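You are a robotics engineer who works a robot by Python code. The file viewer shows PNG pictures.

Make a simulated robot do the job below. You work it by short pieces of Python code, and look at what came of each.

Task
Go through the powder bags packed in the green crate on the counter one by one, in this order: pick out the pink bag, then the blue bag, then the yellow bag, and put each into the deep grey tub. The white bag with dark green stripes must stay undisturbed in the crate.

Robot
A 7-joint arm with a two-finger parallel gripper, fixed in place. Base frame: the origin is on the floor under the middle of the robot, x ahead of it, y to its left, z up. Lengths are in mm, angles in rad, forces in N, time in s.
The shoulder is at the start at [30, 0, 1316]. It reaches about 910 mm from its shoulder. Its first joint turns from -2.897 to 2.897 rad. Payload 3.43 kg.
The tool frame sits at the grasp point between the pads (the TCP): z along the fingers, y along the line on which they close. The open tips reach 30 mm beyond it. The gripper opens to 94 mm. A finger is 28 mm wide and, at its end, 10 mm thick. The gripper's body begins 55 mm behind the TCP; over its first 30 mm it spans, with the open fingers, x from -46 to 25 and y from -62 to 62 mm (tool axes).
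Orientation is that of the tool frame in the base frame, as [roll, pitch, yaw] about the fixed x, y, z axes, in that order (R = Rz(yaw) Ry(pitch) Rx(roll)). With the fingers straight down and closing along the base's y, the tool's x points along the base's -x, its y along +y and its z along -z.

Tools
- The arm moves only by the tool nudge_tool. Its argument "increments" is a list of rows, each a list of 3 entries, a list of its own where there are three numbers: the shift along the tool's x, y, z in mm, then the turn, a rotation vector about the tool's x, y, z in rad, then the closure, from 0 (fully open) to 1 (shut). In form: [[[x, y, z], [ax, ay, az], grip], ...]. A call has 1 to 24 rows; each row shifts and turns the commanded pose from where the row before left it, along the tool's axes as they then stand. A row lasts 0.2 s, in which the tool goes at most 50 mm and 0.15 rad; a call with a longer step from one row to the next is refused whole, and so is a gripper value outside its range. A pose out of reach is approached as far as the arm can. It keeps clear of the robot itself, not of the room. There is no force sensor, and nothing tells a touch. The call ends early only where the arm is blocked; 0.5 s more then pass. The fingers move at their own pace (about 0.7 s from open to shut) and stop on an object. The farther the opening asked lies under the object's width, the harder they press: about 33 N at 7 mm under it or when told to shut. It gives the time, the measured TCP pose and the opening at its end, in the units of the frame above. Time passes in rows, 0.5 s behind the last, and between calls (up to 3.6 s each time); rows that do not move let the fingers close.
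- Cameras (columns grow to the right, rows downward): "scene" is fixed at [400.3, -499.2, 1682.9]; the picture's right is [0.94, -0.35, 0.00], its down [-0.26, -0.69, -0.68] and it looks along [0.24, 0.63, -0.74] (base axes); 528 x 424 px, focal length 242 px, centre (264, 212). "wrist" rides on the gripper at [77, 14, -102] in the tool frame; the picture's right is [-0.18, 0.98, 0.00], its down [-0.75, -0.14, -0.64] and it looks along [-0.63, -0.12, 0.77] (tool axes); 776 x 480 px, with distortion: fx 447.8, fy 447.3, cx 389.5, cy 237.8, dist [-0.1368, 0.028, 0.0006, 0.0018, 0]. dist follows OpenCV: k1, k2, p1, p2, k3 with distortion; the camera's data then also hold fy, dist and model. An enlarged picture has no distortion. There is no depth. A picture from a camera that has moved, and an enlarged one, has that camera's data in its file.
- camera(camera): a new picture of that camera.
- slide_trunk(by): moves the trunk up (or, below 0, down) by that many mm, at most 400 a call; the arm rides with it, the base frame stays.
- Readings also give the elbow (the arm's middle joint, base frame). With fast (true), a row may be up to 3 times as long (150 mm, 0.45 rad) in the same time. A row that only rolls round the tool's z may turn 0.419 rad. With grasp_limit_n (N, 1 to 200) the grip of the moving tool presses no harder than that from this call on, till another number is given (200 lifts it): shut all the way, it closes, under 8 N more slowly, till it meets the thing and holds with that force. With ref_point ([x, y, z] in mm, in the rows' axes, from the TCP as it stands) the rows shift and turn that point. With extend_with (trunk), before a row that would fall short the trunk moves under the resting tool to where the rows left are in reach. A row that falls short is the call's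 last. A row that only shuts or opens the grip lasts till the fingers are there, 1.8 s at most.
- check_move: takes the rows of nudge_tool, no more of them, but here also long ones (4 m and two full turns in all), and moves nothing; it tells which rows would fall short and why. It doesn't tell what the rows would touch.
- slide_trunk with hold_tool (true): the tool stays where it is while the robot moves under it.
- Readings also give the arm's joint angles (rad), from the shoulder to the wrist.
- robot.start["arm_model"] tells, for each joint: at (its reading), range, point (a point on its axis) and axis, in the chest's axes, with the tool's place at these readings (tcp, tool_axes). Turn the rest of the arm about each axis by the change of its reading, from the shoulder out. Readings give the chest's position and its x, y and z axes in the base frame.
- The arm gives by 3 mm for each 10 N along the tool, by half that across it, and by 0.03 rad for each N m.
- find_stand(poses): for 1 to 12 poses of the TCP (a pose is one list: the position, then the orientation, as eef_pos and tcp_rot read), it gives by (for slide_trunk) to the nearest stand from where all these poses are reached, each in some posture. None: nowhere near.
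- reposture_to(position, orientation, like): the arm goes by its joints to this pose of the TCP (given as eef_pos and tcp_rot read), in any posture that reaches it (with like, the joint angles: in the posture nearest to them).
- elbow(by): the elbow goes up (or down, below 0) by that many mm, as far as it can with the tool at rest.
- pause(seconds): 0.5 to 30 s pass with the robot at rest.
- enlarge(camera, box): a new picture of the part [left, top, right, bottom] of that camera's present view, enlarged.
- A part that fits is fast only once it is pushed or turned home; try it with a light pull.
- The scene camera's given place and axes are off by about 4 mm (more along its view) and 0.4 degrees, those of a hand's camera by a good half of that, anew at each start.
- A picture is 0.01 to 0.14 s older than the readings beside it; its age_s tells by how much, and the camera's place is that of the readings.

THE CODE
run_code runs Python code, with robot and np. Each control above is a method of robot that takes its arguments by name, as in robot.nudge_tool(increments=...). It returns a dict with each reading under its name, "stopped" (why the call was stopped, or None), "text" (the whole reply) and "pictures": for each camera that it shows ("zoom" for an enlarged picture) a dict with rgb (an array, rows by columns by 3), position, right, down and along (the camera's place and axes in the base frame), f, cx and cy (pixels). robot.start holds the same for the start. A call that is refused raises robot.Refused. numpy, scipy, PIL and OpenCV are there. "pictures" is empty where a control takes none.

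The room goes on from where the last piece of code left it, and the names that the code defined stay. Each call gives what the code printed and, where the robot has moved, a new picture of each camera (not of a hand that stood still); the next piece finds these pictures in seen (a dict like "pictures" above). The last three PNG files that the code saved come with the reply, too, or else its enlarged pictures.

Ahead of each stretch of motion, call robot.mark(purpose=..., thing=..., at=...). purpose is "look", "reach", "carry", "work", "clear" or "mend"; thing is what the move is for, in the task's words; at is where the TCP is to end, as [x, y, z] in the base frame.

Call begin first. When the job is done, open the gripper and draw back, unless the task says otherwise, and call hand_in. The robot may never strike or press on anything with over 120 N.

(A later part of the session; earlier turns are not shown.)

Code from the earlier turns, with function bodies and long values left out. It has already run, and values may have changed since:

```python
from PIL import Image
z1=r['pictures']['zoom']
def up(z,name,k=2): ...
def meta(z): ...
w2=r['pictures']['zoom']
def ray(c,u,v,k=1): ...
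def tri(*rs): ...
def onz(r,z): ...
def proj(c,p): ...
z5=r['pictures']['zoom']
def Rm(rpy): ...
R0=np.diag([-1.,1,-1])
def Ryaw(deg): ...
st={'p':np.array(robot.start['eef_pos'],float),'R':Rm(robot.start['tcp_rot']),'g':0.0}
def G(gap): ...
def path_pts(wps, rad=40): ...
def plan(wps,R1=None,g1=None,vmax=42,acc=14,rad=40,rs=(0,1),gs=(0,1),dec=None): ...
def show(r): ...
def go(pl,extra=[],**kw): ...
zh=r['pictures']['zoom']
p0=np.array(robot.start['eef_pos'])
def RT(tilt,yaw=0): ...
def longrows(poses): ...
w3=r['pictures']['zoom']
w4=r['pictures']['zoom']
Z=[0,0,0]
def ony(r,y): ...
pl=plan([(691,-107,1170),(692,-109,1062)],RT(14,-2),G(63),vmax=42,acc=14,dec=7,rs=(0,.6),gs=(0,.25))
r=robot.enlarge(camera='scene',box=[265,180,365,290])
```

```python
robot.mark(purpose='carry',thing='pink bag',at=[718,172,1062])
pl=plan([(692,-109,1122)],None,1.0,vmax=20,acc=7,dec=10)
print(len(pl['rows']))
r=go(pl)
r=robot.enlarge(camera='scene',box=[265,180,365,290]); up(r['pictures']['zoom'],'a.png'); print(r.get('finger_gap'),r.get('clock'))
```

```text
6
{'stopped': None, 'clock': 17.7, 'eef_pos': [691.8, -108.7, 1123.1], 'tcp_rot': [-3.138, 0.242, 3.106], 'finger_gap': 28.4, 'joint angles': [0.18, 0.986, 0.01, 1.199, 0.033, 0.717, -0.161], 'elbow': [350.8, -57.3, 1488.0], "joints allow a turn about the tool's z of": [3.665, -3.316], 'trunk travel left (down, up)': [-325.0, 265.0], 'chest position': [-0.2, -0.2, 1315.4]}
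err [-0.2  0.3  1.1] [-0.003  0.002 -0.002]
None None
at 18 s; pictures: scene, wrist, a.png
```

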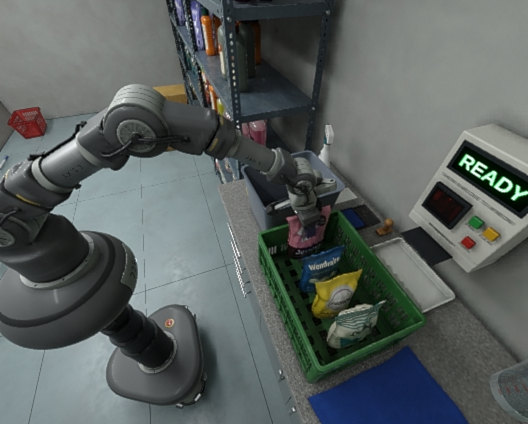

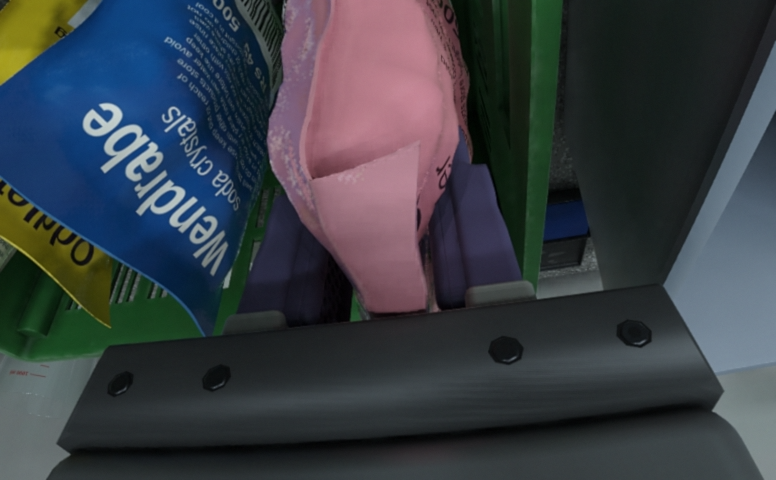

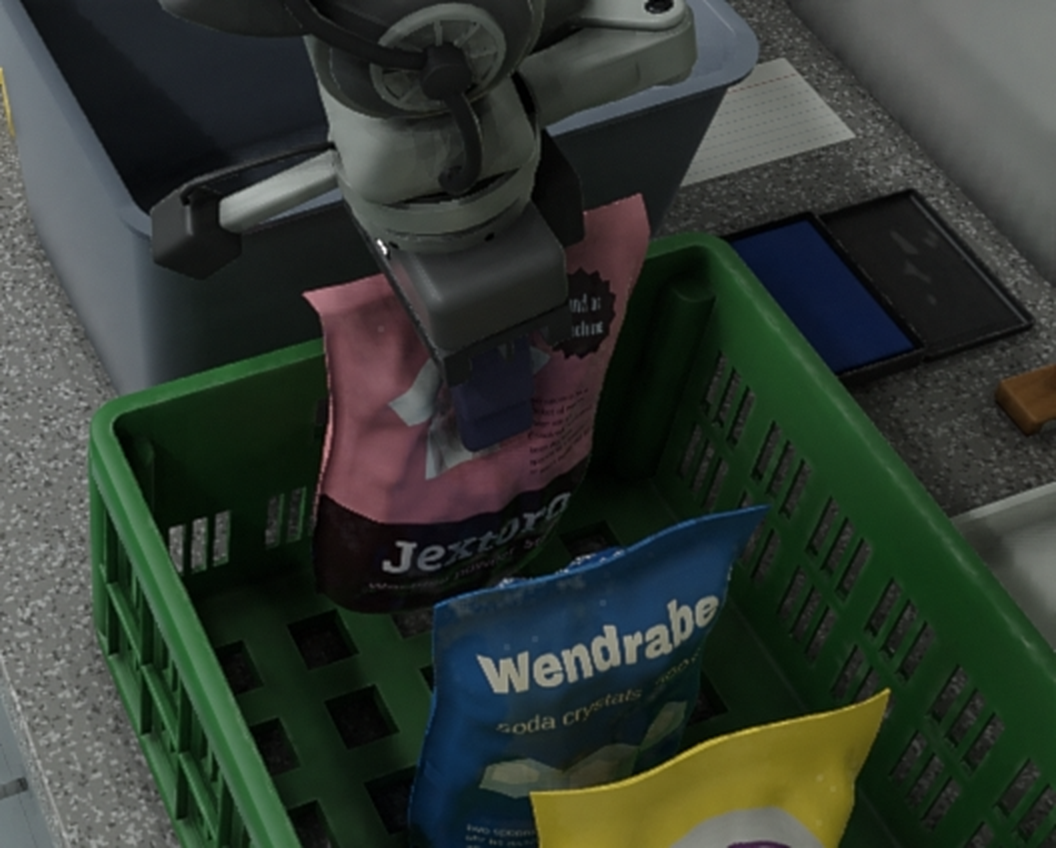

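```python
pl=plan([(692,-109,1318),(708,120,1318),(716,174,1240),(716,175,1095)],RT(14,3),1.0,vmax=34,acc=10,dec=8,rad=[60,70,50],rs=(0.25,.7))
print(len(pl['rows'])); print(pl['poses'].round(0).tolist())
c=robot.check_move(increments=pl['rows'])['text']; print(c)
if c.startswith('every'):
    r=go(pl)
    r=robot.enlarge(camera='scene',box=[220,120,360,250]); za=r['pictures']['zoom']; up(za,'a.png')
```

```text
23
[[692.0, -109.0, 1129.0], [692.0, -109.0, 1145.0], [692.0, -109.0, 1170.0], [692.0, -109.0, 1203.0], [692.0, -109.0, 1235.0], [692.0, -109.0, 1267.0], [693.0, -99.0, 1298.0], [695.0, -72.0, 1315.0], [697.0, -40.0, 1318.0], [699.0, -8.0, 1318.0], [701.0, 24.0, 1318.0], [704.0, 56.0, 1318.0], [706.0, 88.0, 1314.0], [709.0, 118.0, 1304.0], [711.0, 143.0, 1284.0], [714.0, 160.0, 1257.0], [715.0, 170.0, 1226.0], [716.0, 174.0, 1194.0], [716.0, 175.0, 1162.0], [716.0, 175.0, 1134.0], [716.0, 175.0, 1113.0], [716.0, 175.0, 1100.0], [716.0, 175.0, 1095.0]]
every row is in reach
{'stopped': None, 'clock': 26.5, 'eef_pos': [715.9, 173.1, 1095.6], 'tcp_rot': [-3.141, 0.244, -3.088], 'finger_gap': 27.9, 'joint angles': [-0.269, 1.152, -0.012, 0.937, -0.054, 0.815, 0.243], 'elbow': [366.8, 92.2, 1429.7], "joints allow a turn about the tool's z of": [3.142, -3.665], 'trunk travel left (down, up)': [-325.0, 265.0], 'chest position': [-0.2, 0.1, 1315.4]}
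err [-0.1 -1.9  0.6] [-0.001  0.     0.001]
at 27 s; pictures: scene, wrist, a.png
```

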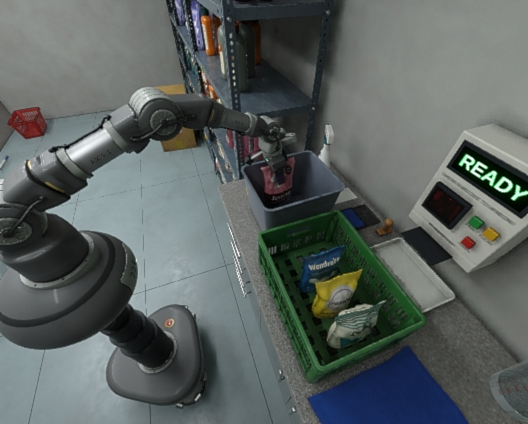

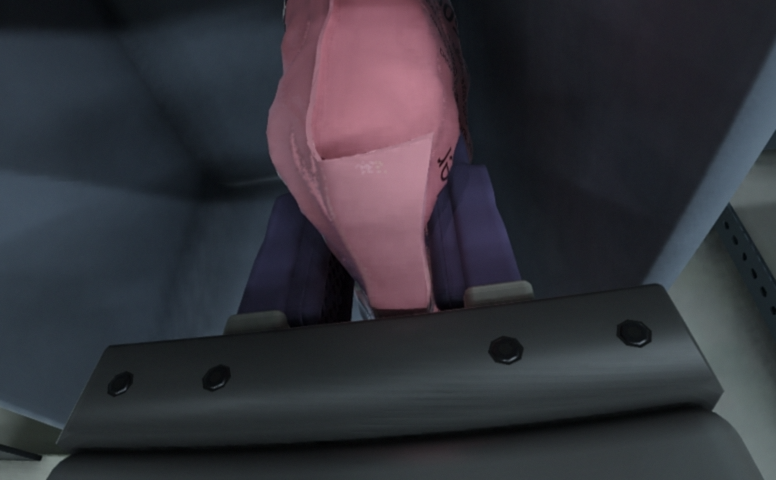

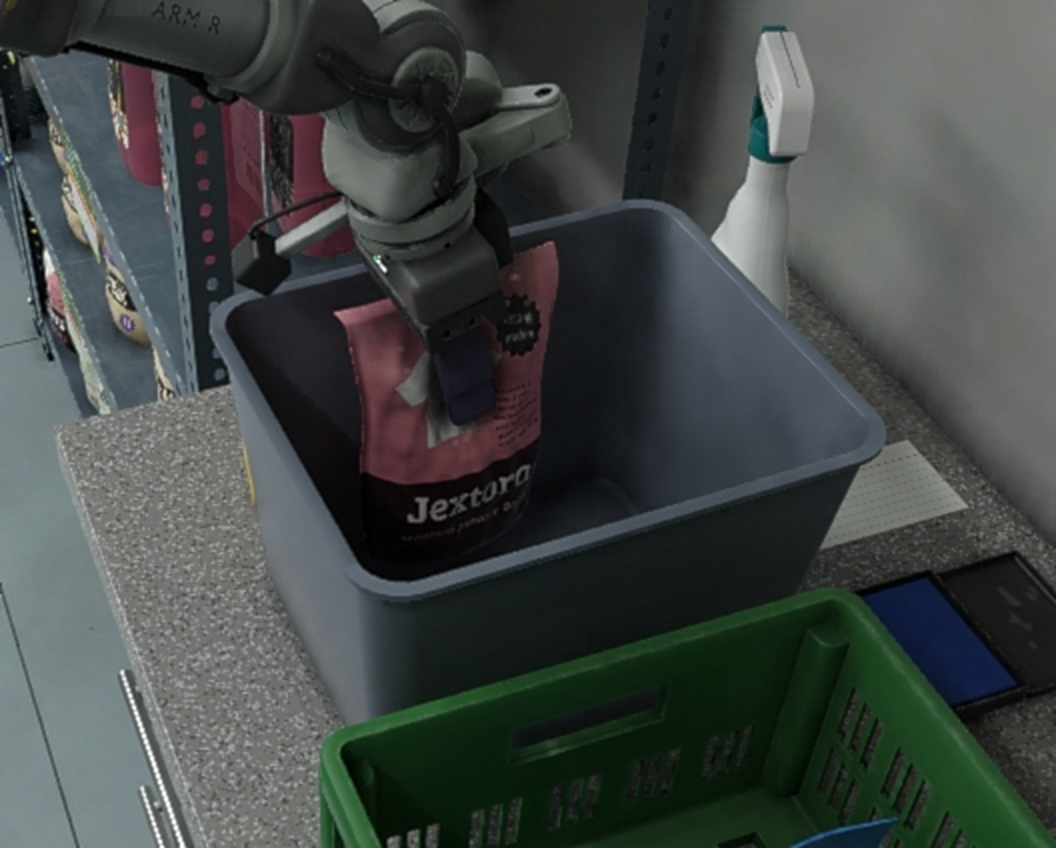

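```python
wC=seen['wrist']
print('floor far -y corner',onz(ray(wC,215,185),905),'floor -y edge',onz(ray(wC,120,30),905),onz(ray(wC,170,120),905),'far edge',onz(ray(wC,270,178),905))
for z in (1110,1115,1120,1125):
    print(z,'+y rim inner',onz(ray(wC,770,60),z),onz(ray(wC,650,272),z),'outer',onz(ray(wC,770,140),z),onz(ray(wC,672,280),z), 'w2 outer', onz(ray(w2,905,800,2),z),'far rim',onz(ray(wC,20,412),z))
a=wC['rgb'].astype(float); Image.fromarray((255*(a/255)**0.55).astype(np.uint8)).resize((1552,960)).save('b.png')
```

```text
floor far -y corner [877.7   5.5 905. ] floor -y edge [727.5   4.  905. ] [803.    1.4 905. ] far edge [878.5  56.4 905. ]
1110 +y rim inner [ 664.1  249.5 1110. ] [ 739.4  251.1 1110. ] outer [ 685.4  261.2 1110. ] [ 746.6  261.3 1110. ] w2 outer [ 667.7  241.7 1110. ] far rim [ 841.9  -71.  1110. ]
1115 +y rim inner [ 660.5  244.4 1115. ] [ 730.1  245.9 1115. ] outer [ 680.2  255.3 1115. ] [ 736.8  255.4 1115. ] w2 outer [ 662.3  241.6 1115. ] far rim [ 825.1  -52.2 1115. ]
1120 +y rim inner [ 656.8  239.4 1120. ] [ 720.9  240.7 1120. ] outer [ 675.   249.4 1120. ] [ 727.1  249.4 1120. ] w2 outer [ 657.   241.5 1120. ] far rim [ 808.2  -33.4 1120. ]
1125 +y rim inner [ 653.2  234.3 1125. ] [ 711.7  235.5 1125. ] outer [ 669.8  243.4 1125. ] [ 717.3  243.5 1125. ] w2 outer [ 651.6  241.5 1125. ] far rim [ 791.3  -14.5 1125. ]
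at 27 s; pictures: b.png
```

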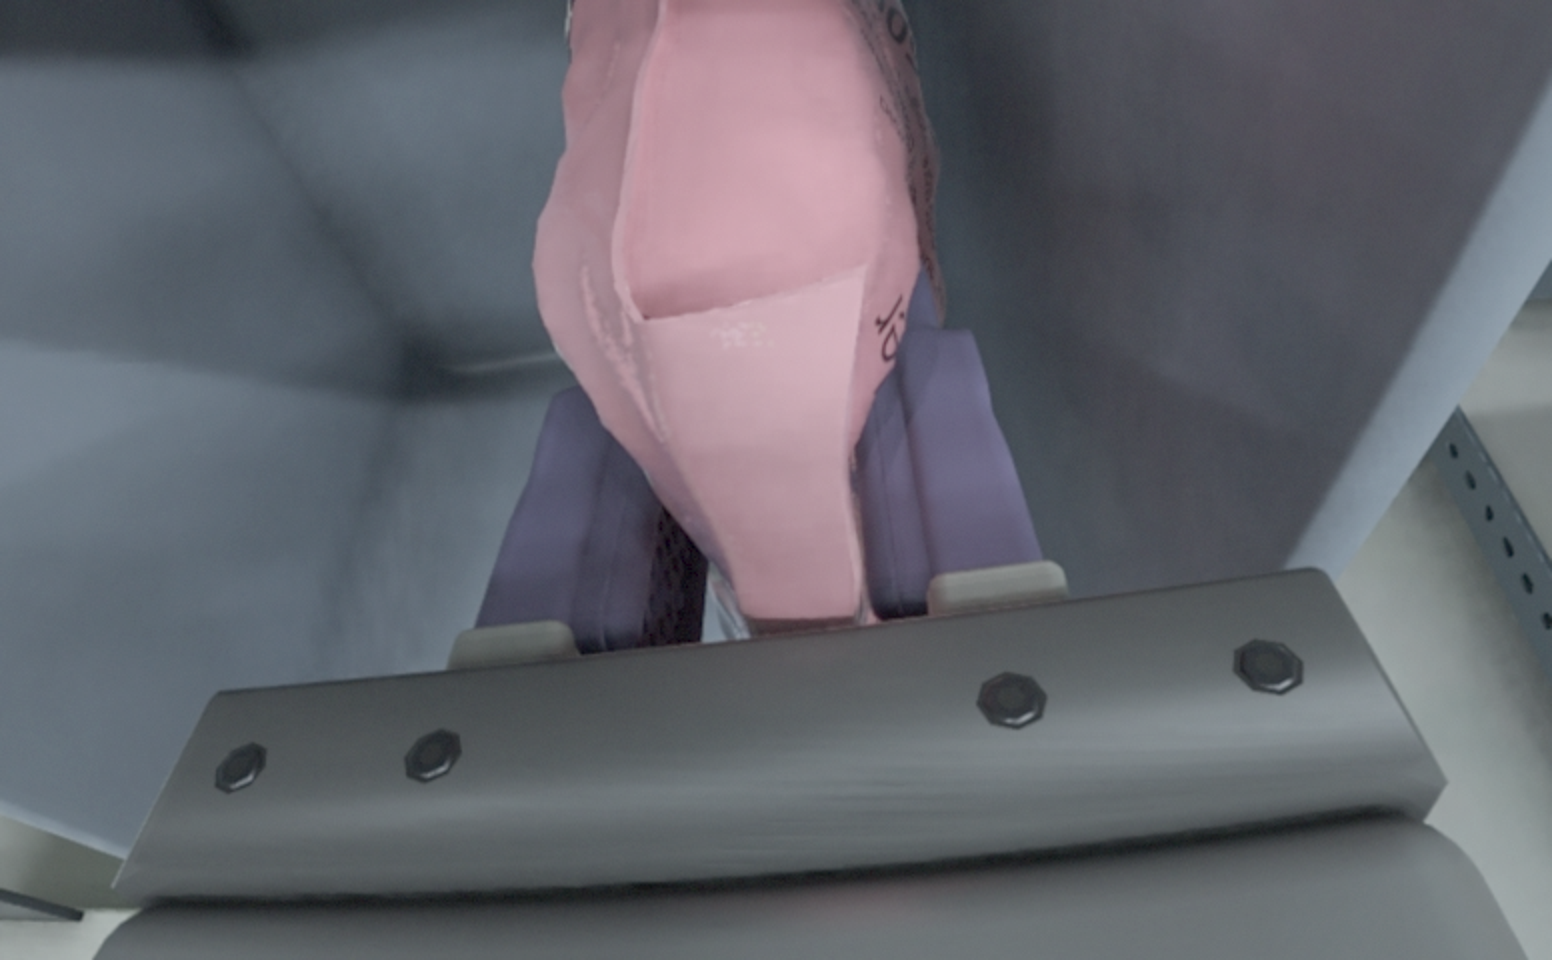

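```python
Rw=np.array([wC['right'],wC['down'],wC['along']])
pm=np.array([715.9,173.1,1095.6]); Rt=Rm([-3.141,0.244,-3.088])
for p in [(108,346),(660,284),(57,443),(723,391),(50,470),(750,440)]:
    o,dv=ray(wC,*p); o=Rt.T@(o-pm); dv=Rt.T@dv
    print(p,[(o+dv*(x-o[0])/dv[0]).round(1).tolist() for x in (23,25)])
```

```text
(108, 346) [[23.0, -49.1, -56.8], [25.0, -46.8, -58.5]]
(660, 284) [[23.0, 45.8, -57.6], [25.0, 44.6, -59.3]]
(57, 443) [[23.0, -49.4, -75.8], [25.0, -47.0, -76.8]]
(723, 391) [[23.0, 45.9, -76.4], [25.0, 44.7, -77.4]]
(50, 470) [[23.0, -48.1, -80.1], [25.0, -45.8, -81.0]]
(750, 440) [[23.0, 45.8, -82.9], [25.0, 44.6, -83.7]]
at 27 s; pictures: none, as the robot has not moved
```

```python
pl=plan([(717,177,1059)],None,1.0,vmax=14,acc=8,dec=5)
print(len(pl['rows']))
r=go(pl)
robot.mark(purpose='clear',thing='pink bag',at=[712,175,1180])
r=robot.nudge_tool(increments=[[Z,Z,G(64)]]); st['g']=G(64); show(r)
r=robot.enlarge(camera='scene',box=[220,120,360,250]); za=r['pictures']['zoom']; up(za,'a.png')
```

```text
5
{'stopped': None, 'clock': 31.6, 'eef_pos': [715.3, 176.6, 1060.1], 'tcp_rot': [-3.141, 0.242, -3.088], 'finger_gap': 27.5, 'joint angles': [-0.272, 1.222, -0.014, 0.908, -0.054, 0.775, 0.25], 'elbow': [373.0, 96.5, 1403.8], "joints allow a turn about the tool's z of": [3.142, -3.665], 'trunk travel left (down, up)': [-325.0, 265.0], 'chest position': [-0.1, 0.2, 1315.4]}
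err [-1.7 -0.4  1.1] [-0.001  0.002  0.001]
{'stopped': None, 'clock': 32.7, 'eef_pos': [716.2, 177.7, 1060.6], 'tcp_rot': [-3.141, 0.242, -3.088], 'finger_gap': 63.7, 'joint angles': [-0.272, 1.222, -0.014, 0.906, -0.054, 0.778, 0.25], 'elbow': [373.0, 96.5, 1403.8], "joints allow a turn about the tool's z of": [3.142, -3.665], 'trunk travel left (down, up)': [-325.0, 265.0], 'chest position': [-0.6, -0.0, 1315.4]}
at 33 s; pictures: scene, wrist, a.png
```

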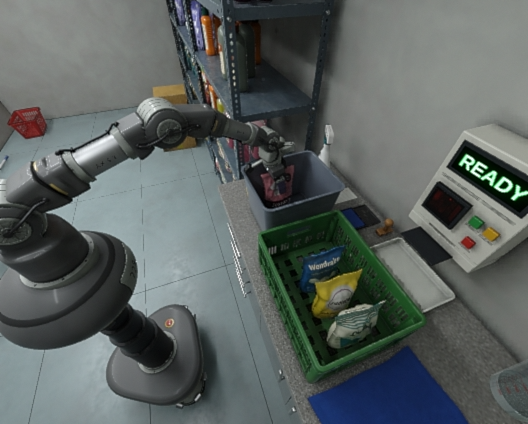

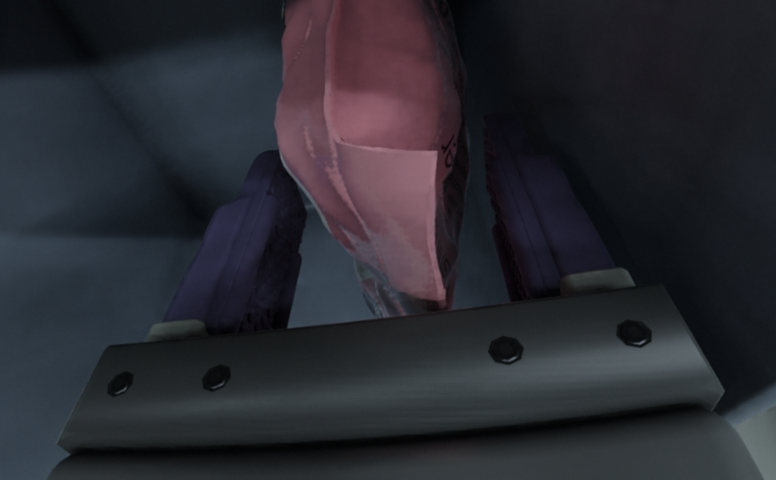

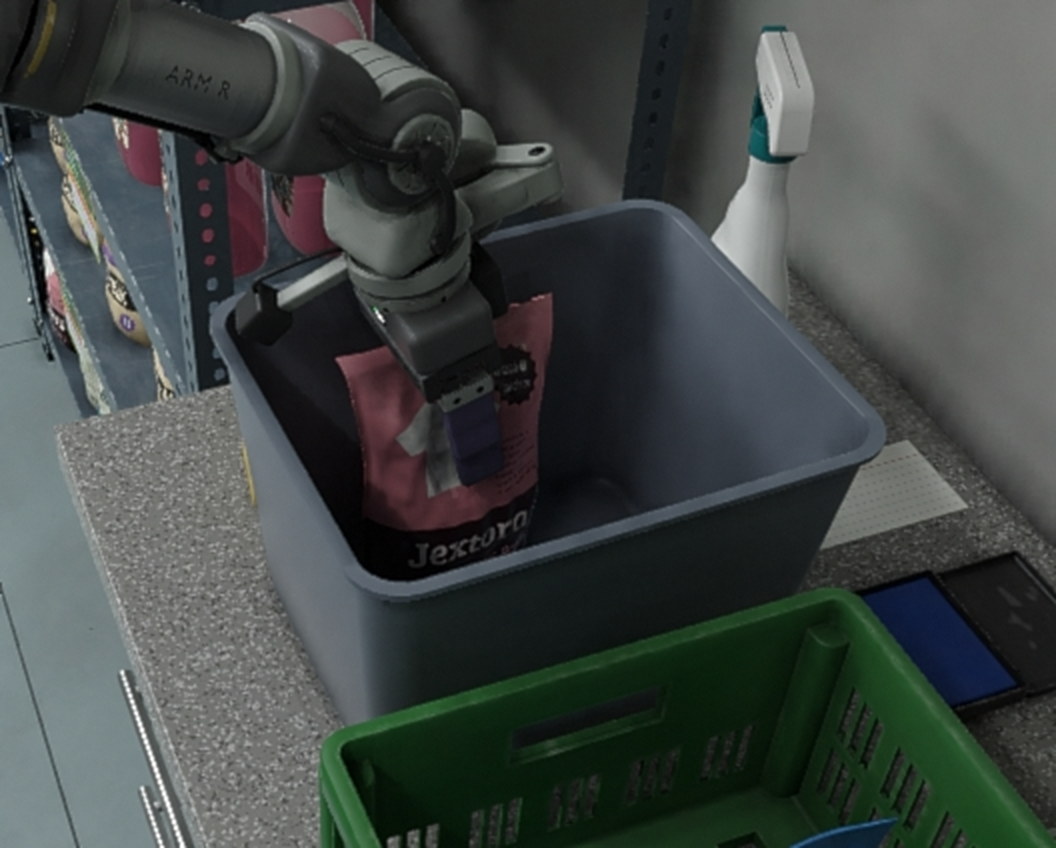

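```python
pl=plan([(712,176,1175)],None,None,vmax=40,acc=14,dec=24)
print(len(pl['rows'])); r=go(pl)
robot.mark(purpose='reach',thing='blue bag',at=[694,-208,1062])
pl=plan([(706,110,1205),(692,-207,1205),(694,-208,1062)],RT(12,0),G(64),vmax=46,acc=20,dec=7,rad=[40,55],rs=(0,.7))
print(len(pl['rows'])); print(pl['poses'].round(0).tolist())
c=robot.check_move(increments=pl['rows'])['text']; print(c)
if c.startswith('every'):
    r=go(pl)
    r=robot.enlarge(camera='scene',box=[270,205,380,325]); za=r['pictures']['zoom']; up(za,'a.png')
    r=robot.enlarge(camera='scene',box=[220,120,360,250]); up(r['pictures']['zoom'],'b.png')
```

```text
5
{'stopped': None, 'clock': 34.7, 'eef_pos': [709.9, 174.8, 1176.0], 'tcp_rot': [-3.141, 0.242, -3.088], 'finger_gap': 63.7, 'joint angles': [-0.272, 1.025, -0.012, 0.948, -0.051, 0.932, 0.239], 'elbow': [346.5, 88.2, 1471.3], "joints allow a turn about the tool's z of": [3.142, -3.665], 'trunk travel left (down, up)': [-325.0, 265.0], 'chest position': [-0.7, -0.0, 1315.4]}
err [-2.1 -1.2  1. ] [-0.001  0.002  0.001]
16
[[711.0, 164.0, 1180.0], [708.0, 135.0, 1193.0], [705.0, 94.0, 1203.0], [703.0, 52.0, 1205.0], [702.0, 9.0, 1205.0], [700.0, -34.0, 1205.0], [698.0, -77.0, 1205.0], [696.0, -119.0, 1205.0], [694.0, -162.0, 1204.0], [693.0, -198.0, 1185.0], [693.0, -207.0, 1150.0], [693.0, -208.0, 1119.0], [694.0, -208.0, 1095.0], [694.0, -208.0, 1078.0], [694.0, -208.0, 1067.0], [694.0, -208.0, 1062.0]]
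every row is in reach
{'stopped': None, 'clock': 38.2, 'eef_pos': [693.3, -206.9, 1064.5], 'tcp_rot': [3.137, 0.21, 3.137], 'finger_gap': 64.0, 'joint angles': [0.351, 1.19, 0.059, 0.955, 0.026, 0.801, -0.347], 'elbow': [359.7, -118.4, 1416.0], "joints allow a turn about the tool's z of": [3.665, -2.967], 'trunk travel left (down, up)': [-325.0, 265.0], 'chest position': [-0.3, 0.7, 1316.1]}
err [-0.7  1.1  2.5] [ 0.004 -0.001 -0.004]
at 39 s; pictures: scene, wrist, a.png, b.png
```

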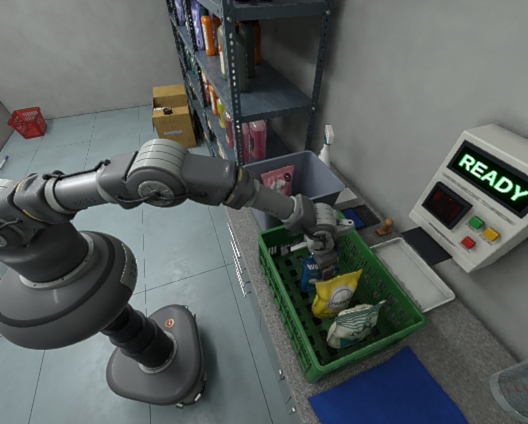

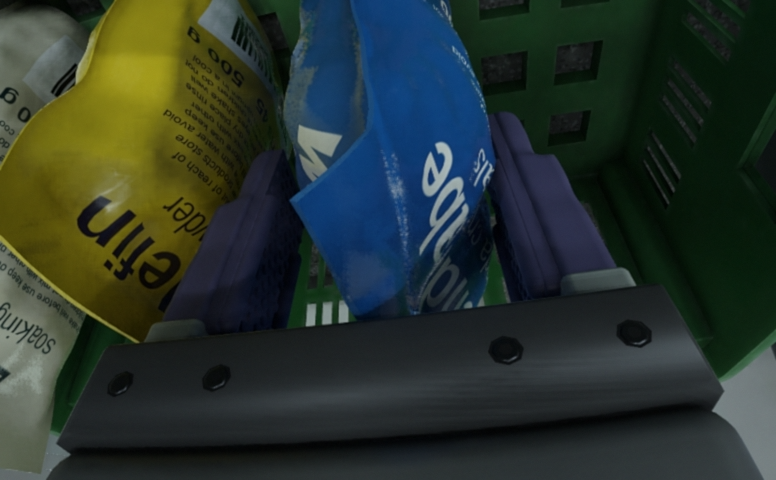

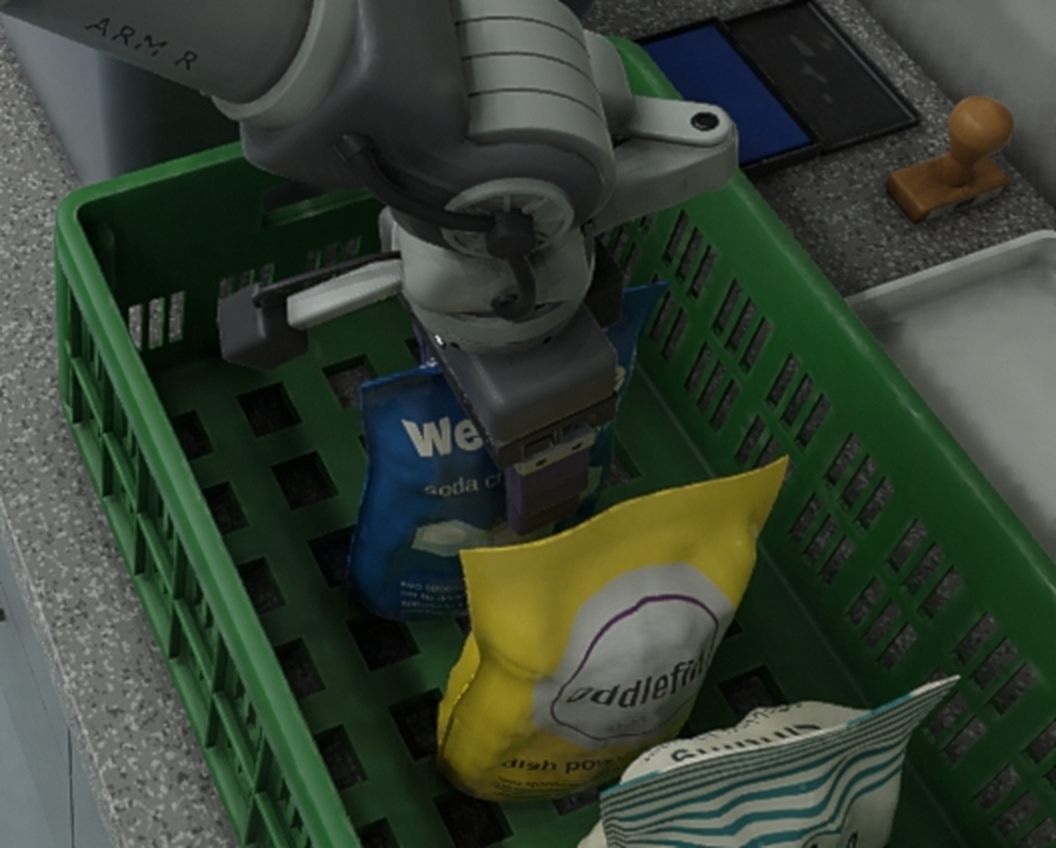

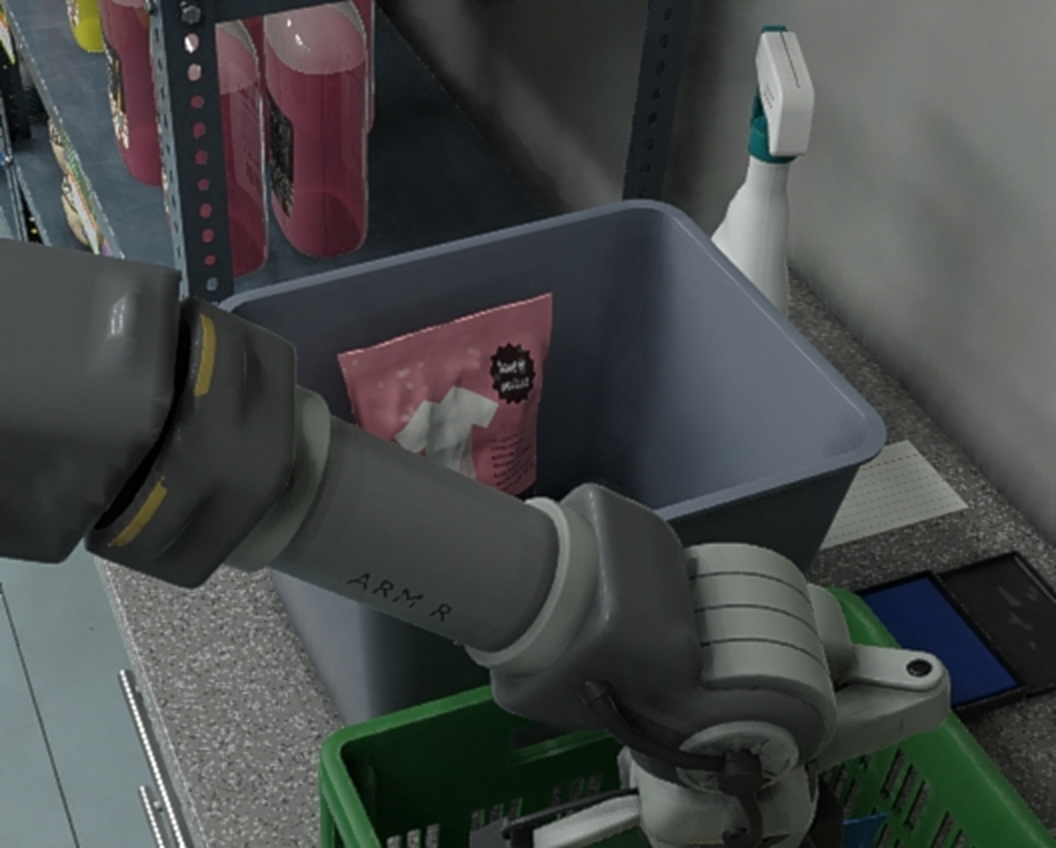

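```python
wD=seen['wrist']
r=robot.nudge_tool(increments=[[Z,Z,1.0]]); st['g']=1.0; show(r)
```

```text
{'stopped': None, 'clock': 43.3, 'eef_pos': [693.1, -206.9, 1063.5], 'tcp_rot': [3.138, 0.211, 3.138], 'finger_gap': 29.0, 'joint angles': [0.351, 1.19, 0.058, 0.96, 0.024, 0.792, -0.349], 'elbow': [359.7, -118.4, 1416.0], "joints allow a turn about the tool's z of": [3.665, -2.967], 'trunk travel left (down, up)': [-325.0, 265.0], 'chest position': [-0.3, 0.6, 1316.0]}
at 43 s; pictures: scene, wrist
```

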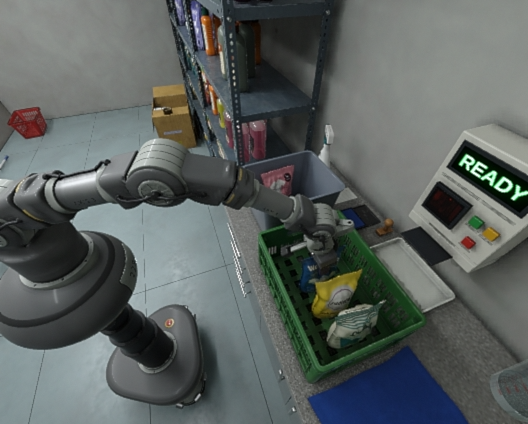

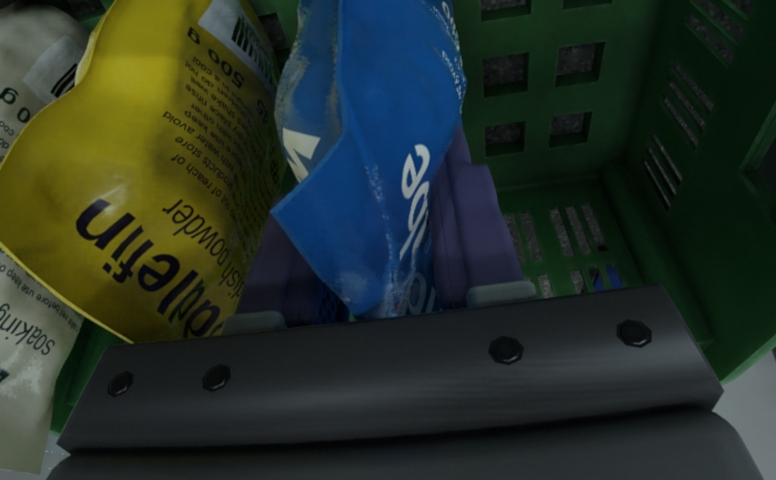

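```python
robot.mark(purpose='carry',thing='blue bag',at=[708,109,1060])
pl=plan([(694,-205,1150),(692,-135,1322),(704,100,1322),(708,108,1150)],RT(12,2),1.0,vmax=35,acc=8,dec=10,rad=[40,60,65],rs=(0.3,.8))
print(len(pl['rows'])); print(pl['poses'].round(0).tolist())
c=robot.check_move(increments=pl['rows'])['text']; print(c)
if c.startswith('every'):
    r=go(pl)
    r=robot.enlarge(camera='scene',box=[220,120,360,250]); za=r['pictures']['zoom']; up(za,'a.png')
    r=robot.enlarge(camera='scene',box=[295,240,375,320]); z8=r['pictures']['zoom']; up(z8,'z8.png')
```

```text
22
[[694.0, -208.0, 1068.0], [694.0, -207.0, 1081.0], [694.0, -207.0, 1103.0], [694.0, -205.0, 1132.0], [694.0, -197.0, 1166.0], [693.0, -185.0, 1199.0], [693.0, -172.0, 1231.0], [693.0, -159.0, 1263.0], [693.0, -142.0, 1293.0], [693.0, -114.0, 1314.0], [695.0, -80.0, 1322.0], [697.0, -46.0, 1322.0], [698.0, -11.0, 1322.0], [700.0, 24.0, 1322.0], [702.0, 59.0, 1319.0], [704.0, 88.0, 1302.0], [705.0, 102.0, 1270.0], [706.0, 104.0, 1236.0], [707.0, 106.0, 1201.0], [707.0, 107.0, 1174.0], [708.0, 108.0, 1157.0], [708.0, 108.0, 1150.0]]
every row is in reach
{'stopped': None, 'clock': 48.6, 'eef_pos': [707.7, 108.3, 1150.9], 'tcp_rot': [3.139, 0.209, -3.108], 'finger_gap': 28.5, 'joint angles': [-0.157, 1.011, 0.019, 1.051, -0.052, 0.873, 0.161], 'elbow': [355.7, 53.1, 1474.3], "joints allow a turn about the tool's z of": [3.316, -3.491], 'trunk travel left (down, up)': [-325.0, 265.0], 'chest position': [2.2, 0.1, 1315.7]}
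err [-0.3  0.3  0.9] [ 0.003  0.001 -0.001]
at 49 s; pictures: scene, wrist, a.png, z8.png
```

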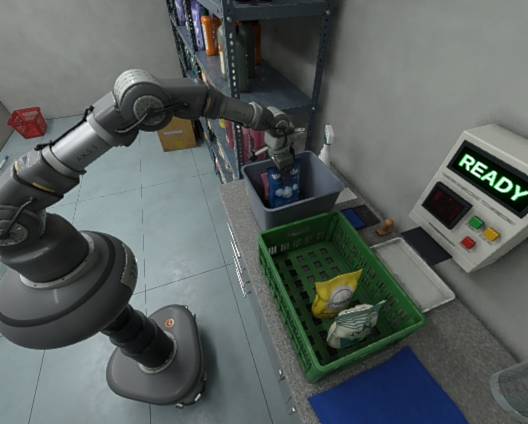

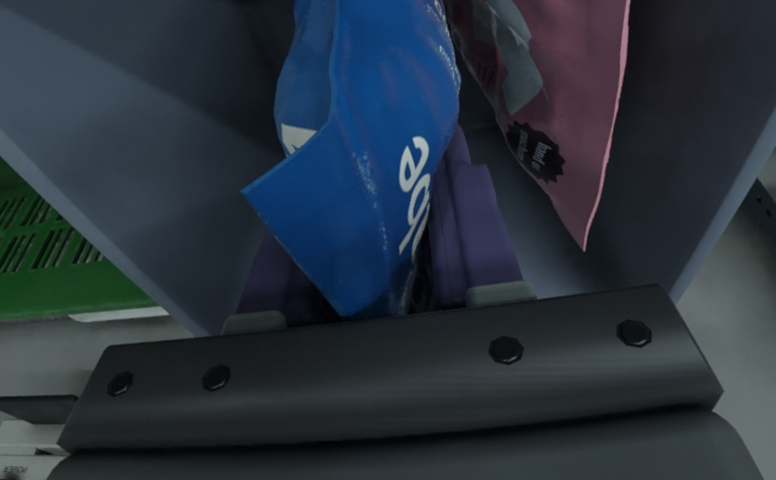

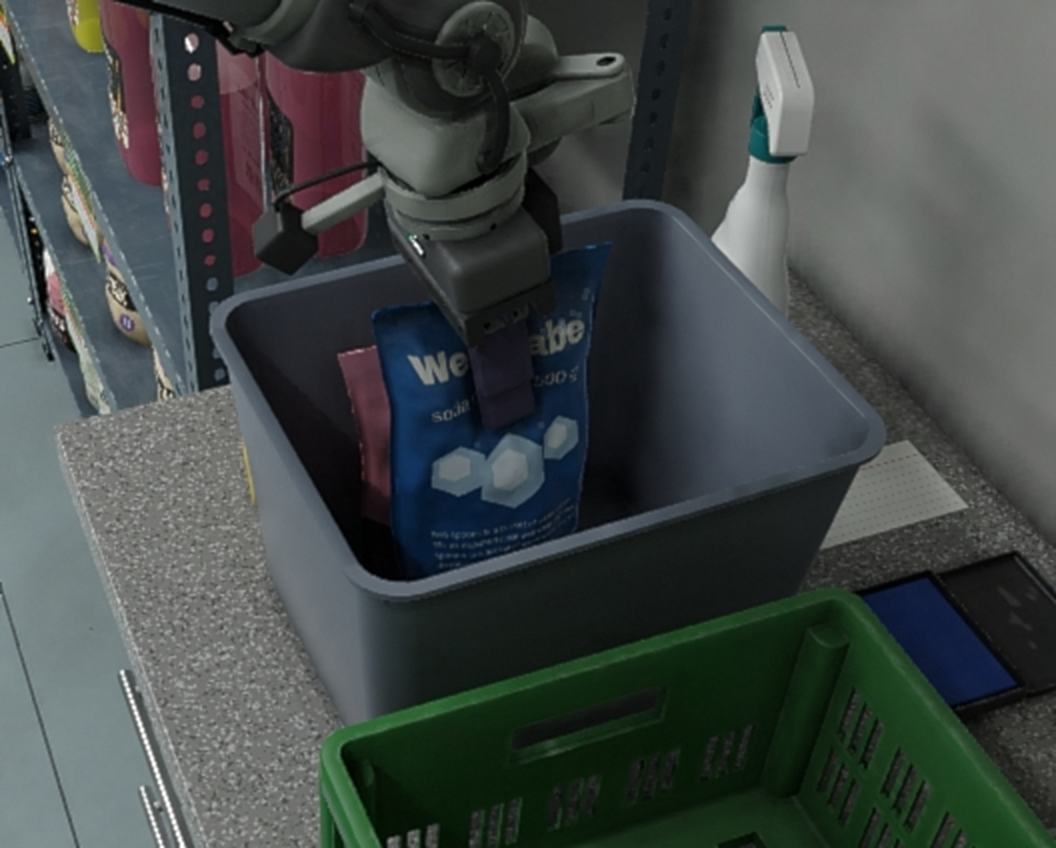

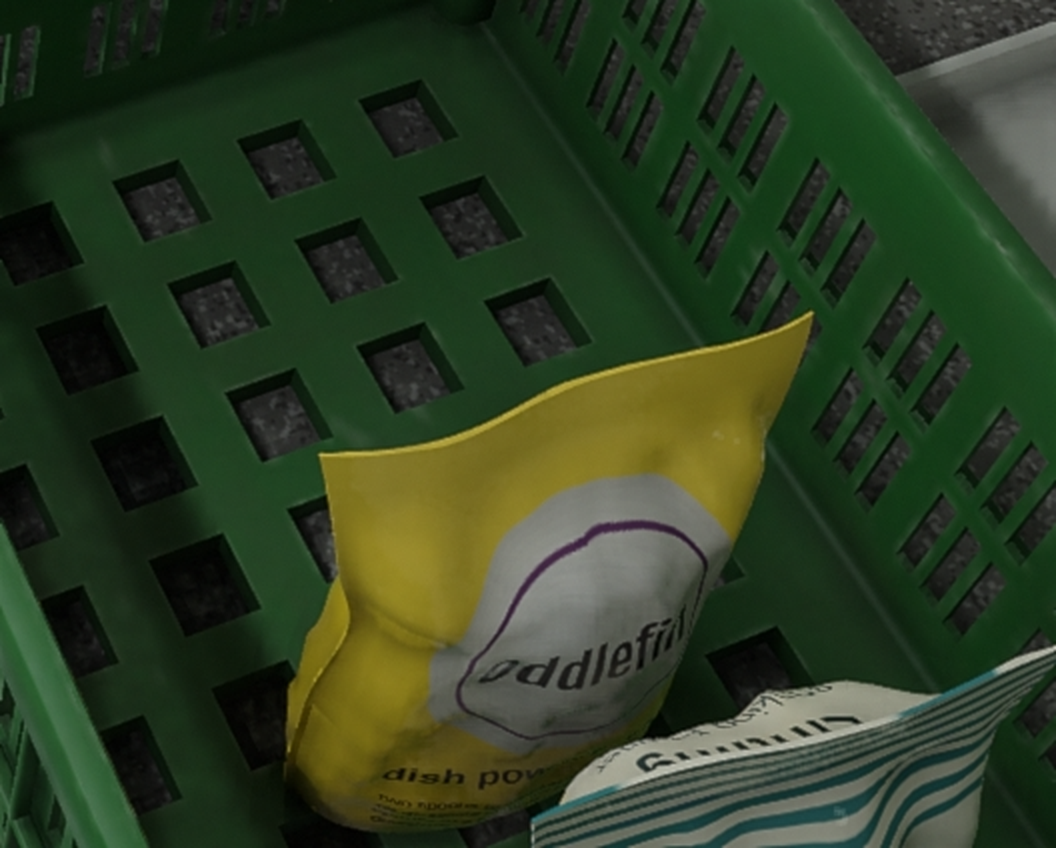

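```python
wE=seen['wrist']; print('pink far top',onz(ray(wE,584,250),1112))
pl=plan([(709,109,1059)],None,1.0,vmax=24,acc=10,dec=5)
print(len(pl['rows']))
r=go(pl)
robot.mark(purpose='clear',thing='blue bag',at=[705,108,1175])
r=robot.nudge_tool(increments=[[Z,Z,G(58)]]); st['g']=G(58); show(r)
r=robot.enlarge(camera='scene',box=[220,120,360,250]); za=r['pictures']['zoom']; up(za,'a.png')
# yellow side seam, by matching the curve in two views
def dens(c,n=30):
    c=np.array(c,float); return np.vstack([np.linspace(c[i],c[i+1],n,endpoint=False) for i in range(len(c)-1)]+[c[-1:]])
cw=dens([(430,430),(420,385),(445,340),(490,300),(505,255),(520,225),(560,150),(620,108)])
for p in [(321,455),(330,520),(340,580),(347,620),(335,660),(305,715),(290,760)]:
    o,dv=ray(z5,*p,2); o=o+np.array([9,0,0])
    res=[tri((o,dv),ray(w4,*q,2)) for q in cw]
    b=min(res,key=lambda t:t[1][0]); print(p,b)
```

```text
pink far top [ 793.2  192.8 1112. ]
7
{'stopped': None, 'clock': 50.9, 'eef_pos': [707.4, 109.5, 1059.9], 'tcp_rot': [3.139, 0.209, -3.108], 'finger_gap': 28.1, 'joint angles': [-0.161, 1.162, 0.014, 1.026, -0.054, 0.747, 0.166], 'elbow': [373.9, 58.0, 1426.8], "joints allow a turn about the tool's z of": [3.316, -3.665], 'trunk travel left (down, up)': [-325.0, 265.0], 'chest position': [2.3, 0.2, 1315.7]}
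err [-1.6  0.5  0.9] [ 0.003  0.001 -0.001]
{'stopped': None, 'clock': 52.4, 'eef_pos': [708.9, 109.1, 1060.2], 'tcp_rot': [3.139, 0.209, -3.108], 'finger_gap': 58.4, 'joint angles': [-0.161, 1.164, 0.014, 1.023, -0.054, 0.749, 0.166], 'elbow': [376.8, 54.5, 1424.9], "joints allow a turn about the tool's z of": [3.316, -3.665], 'trunk travel left (down, up)': [-325.0, 265.0], 'chest position': [1.8, 0.1, 1315.7]}
(321, 455) (array([ 635.8, -275.1, 1095.2]), [0.0, 0.0])
(330, 520) (array([ 637.4, -283.4, 1074.8]), [0.0, 0.0])
(340, 580) (array([ 641.7, -289.3, 1048.7]), [0.0, 0.0])
(347, 620) (array([ 644.8, -293.4, 1030.7]), [0.0, 0.0])
(335, 660) (array([ 643.1, -296.1, 1012.3]), [0.0, 0.0])
(305, 715) (array([ 639.7, -296.6,  979.3]), [0.1, 0.1])
(290, 760) (array([ 640.8, -296.4,  944.4]), [0.0, 0.0])
at 52 s; pictures: scene, wrist, a.png
```

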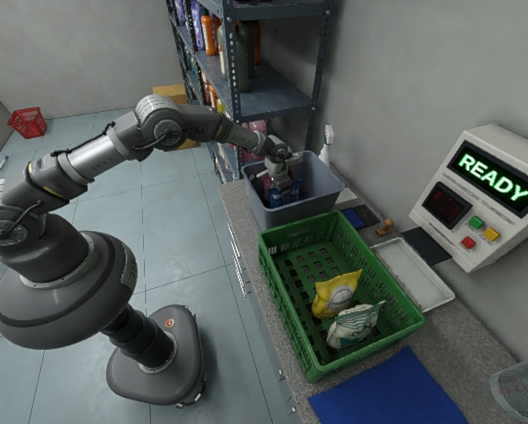

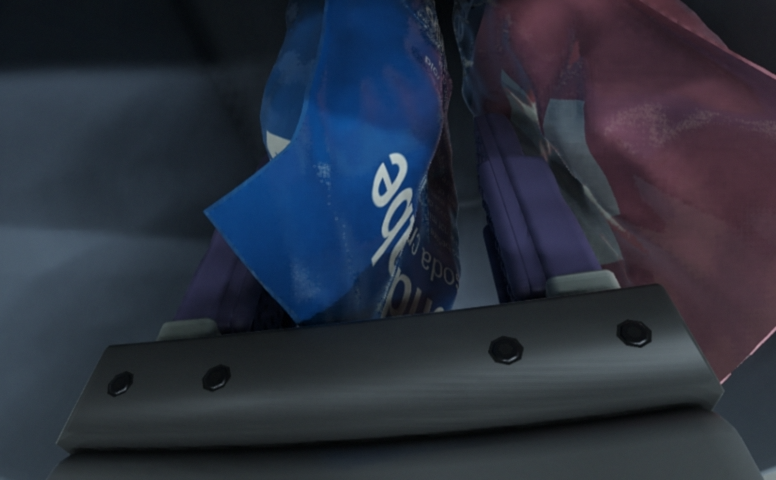

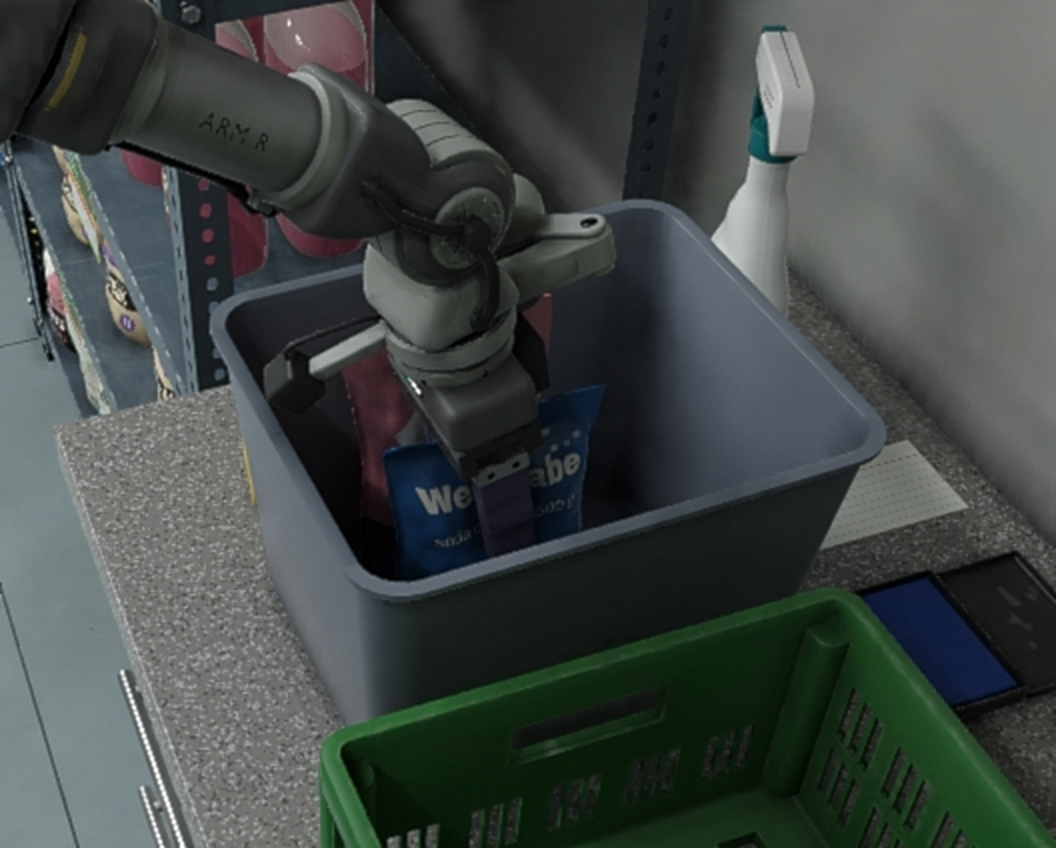

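```python
print('-y rim inner',[onz(ray(wE,*p),1125).tolist() for p in [(5,100),(110,235),(205,330)]],'outer',[onz(ray(wE,*p),1125).tolist() for p in [(5,162),(110,262),(188,331)]])
pl=plan([(705,108,1175)],None,None,vmax=36,acc=10,dec=24)
print(len(pl['rows'])); r=go(pl)
r=robot.enlarge(camera='scene',box=[220,120,360,250]); za=r['pictures']['zoom']; up(za,'a.png')
```

```text
-y rim inner [[660.5, -0.1, 1125.0], [725.1, -6.3, 1125.0], [808.6, -6.2, 1125.0]] outer [[681.6, -19.9, 1125.0], [741.8, -18.3, 1125.0], [808.1, -16.1, 1125.0]]
6
{'stopped': None, 'clock': 54.1, 'eef_pos': [703.8, 107.8, 1175.9], 'tcp_rot': [3.137, 0.209, -3.108], 'finger_gap': 58.4, 'joint angles': [-0.157, 0.969, 0.017, 1.058, -0.049, 0.909, 0.157], 'elbow': [346.3, 50.6, 1492.4], "joints allow a turn about the tool's z of": [3.316, -3.491], 'trunk travel left (down, up)': [-325.0, 265.0], 'chest position': [1.7, 0.1, 1315.7]}
err [-1.2 -0.2  0.9] [ 0.004  0.001 -0.   ]
at 54 s; pictures: scene, wrist, a.png
```

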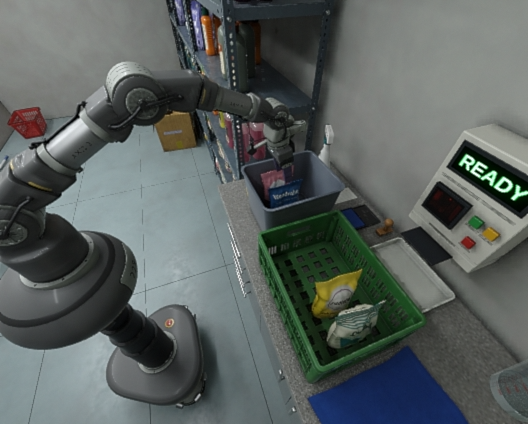

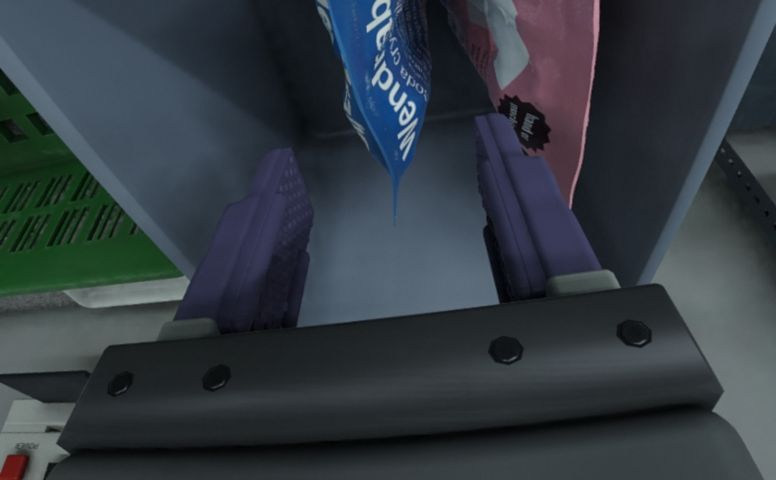

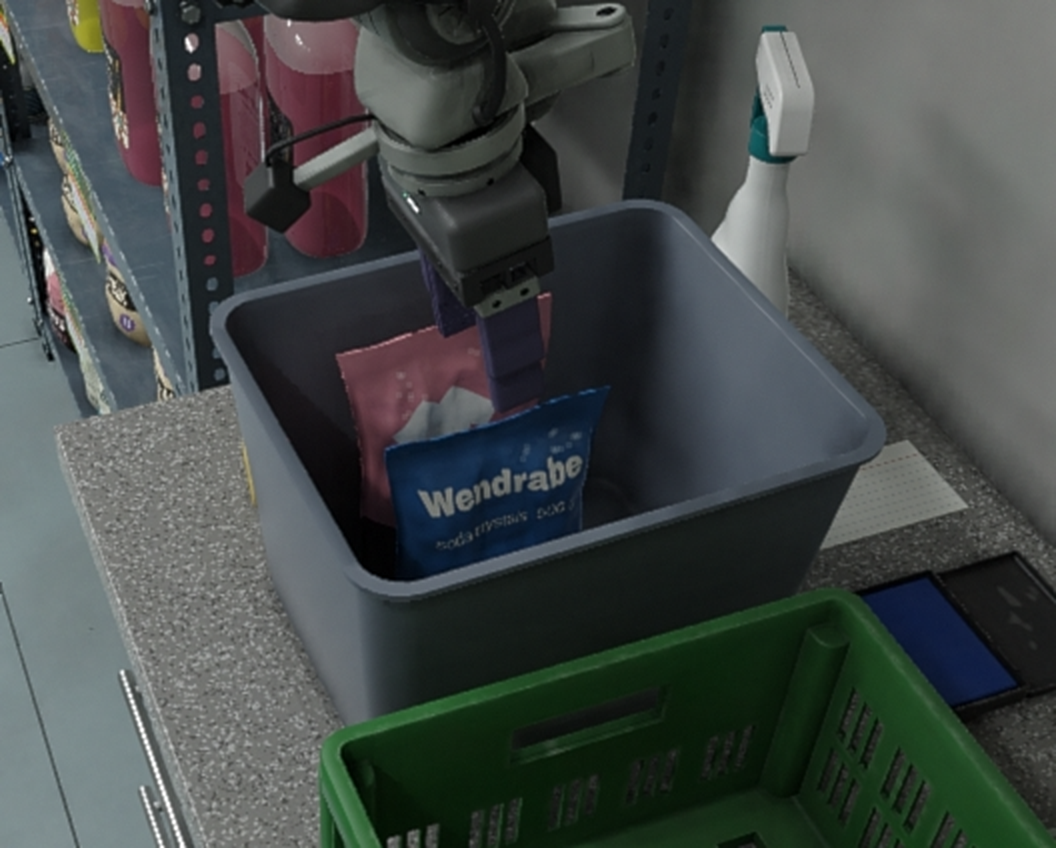

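```python
wF=seen['wrist']
print('blue far top',tri(ray(wF,394,226),ray(za,610,387,2)),onz(ray(wF,394,226),1114),onz(ray(wF,335,50),1114))
robot.mark(purpose='reach',thing='yellow bag',at=[697,-292,1039])
pl=plan([(700,50,1200),(688,-289,1195),(697,-292,1039)],RT(22,-1.5),G(72),vmax=46,acc=20,dec=7,rad=[40,60],rs=(0,.7),gs=(0,.4))
print(len(pl['rows'])); print(pl['poses'].round(0).tolist())
c=robot.check_move(increments=pl['rows'])['text']; print(c)
if c.startswith('every'):
    r=go(pl)
    r=robot.enlarge(camera='scene',box=[280,225,400,355]); up(r['pictures']['zoom'],'a.png')
```

```text
blue far top (array([ 777.6,   98.8, 1111. ]), [4.0, 4.0]) [ 780.  100. 1114.] [ 681.7   93.  1114. ]
16
[[704.0, 96.0, 1180.0], [701.0, 65.0, 1192.0], [699.0, 21.0, 1199.0], [697.0, -24.0, 1199.0], [696.0, -69.0, 1198.0], [694.0, -114.0, 1198.0], [693.0, -158.0, 1197.0], [691.0, -203.0, 1196.0], [690.0, -248.0, 1194.0], [690.0, -283.0, 1169.0], [692.0, -290.0, 1131.0], [694.0, -291.0, 1099.0], [695.0, -291.0, 1074.0], [696.0, -292.0, 1055.0], [697.0, -292.0, 1044.0], [697.0, -292.0, 1039.0]]
every row is in reach
{'stopped': None, 'clock': 57.9, 'eef_pos': [694.8, -291.9, 1039.7], 'tcp_rot': [3.139, 0.382, 3.117], 'finger_gap': 72.3, 'joint angles': [0.522, 1.269, 0.154, 0.909, 0.049, 0.628, -0.511], 'elbow': [344.6, -174.8, 1392.8], "joints allow a turn about the tool's z of": [4.014, -2.967], 'trunk travel left (down, up)': [-325.0, 265.0], 'chest position': [-0.6, 0.1, 1315.3]}
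err [-2.2  0.1  0.7] [0.002 0.002 0.003]
at 58 s; pictures: scene, wrist, a.png
```

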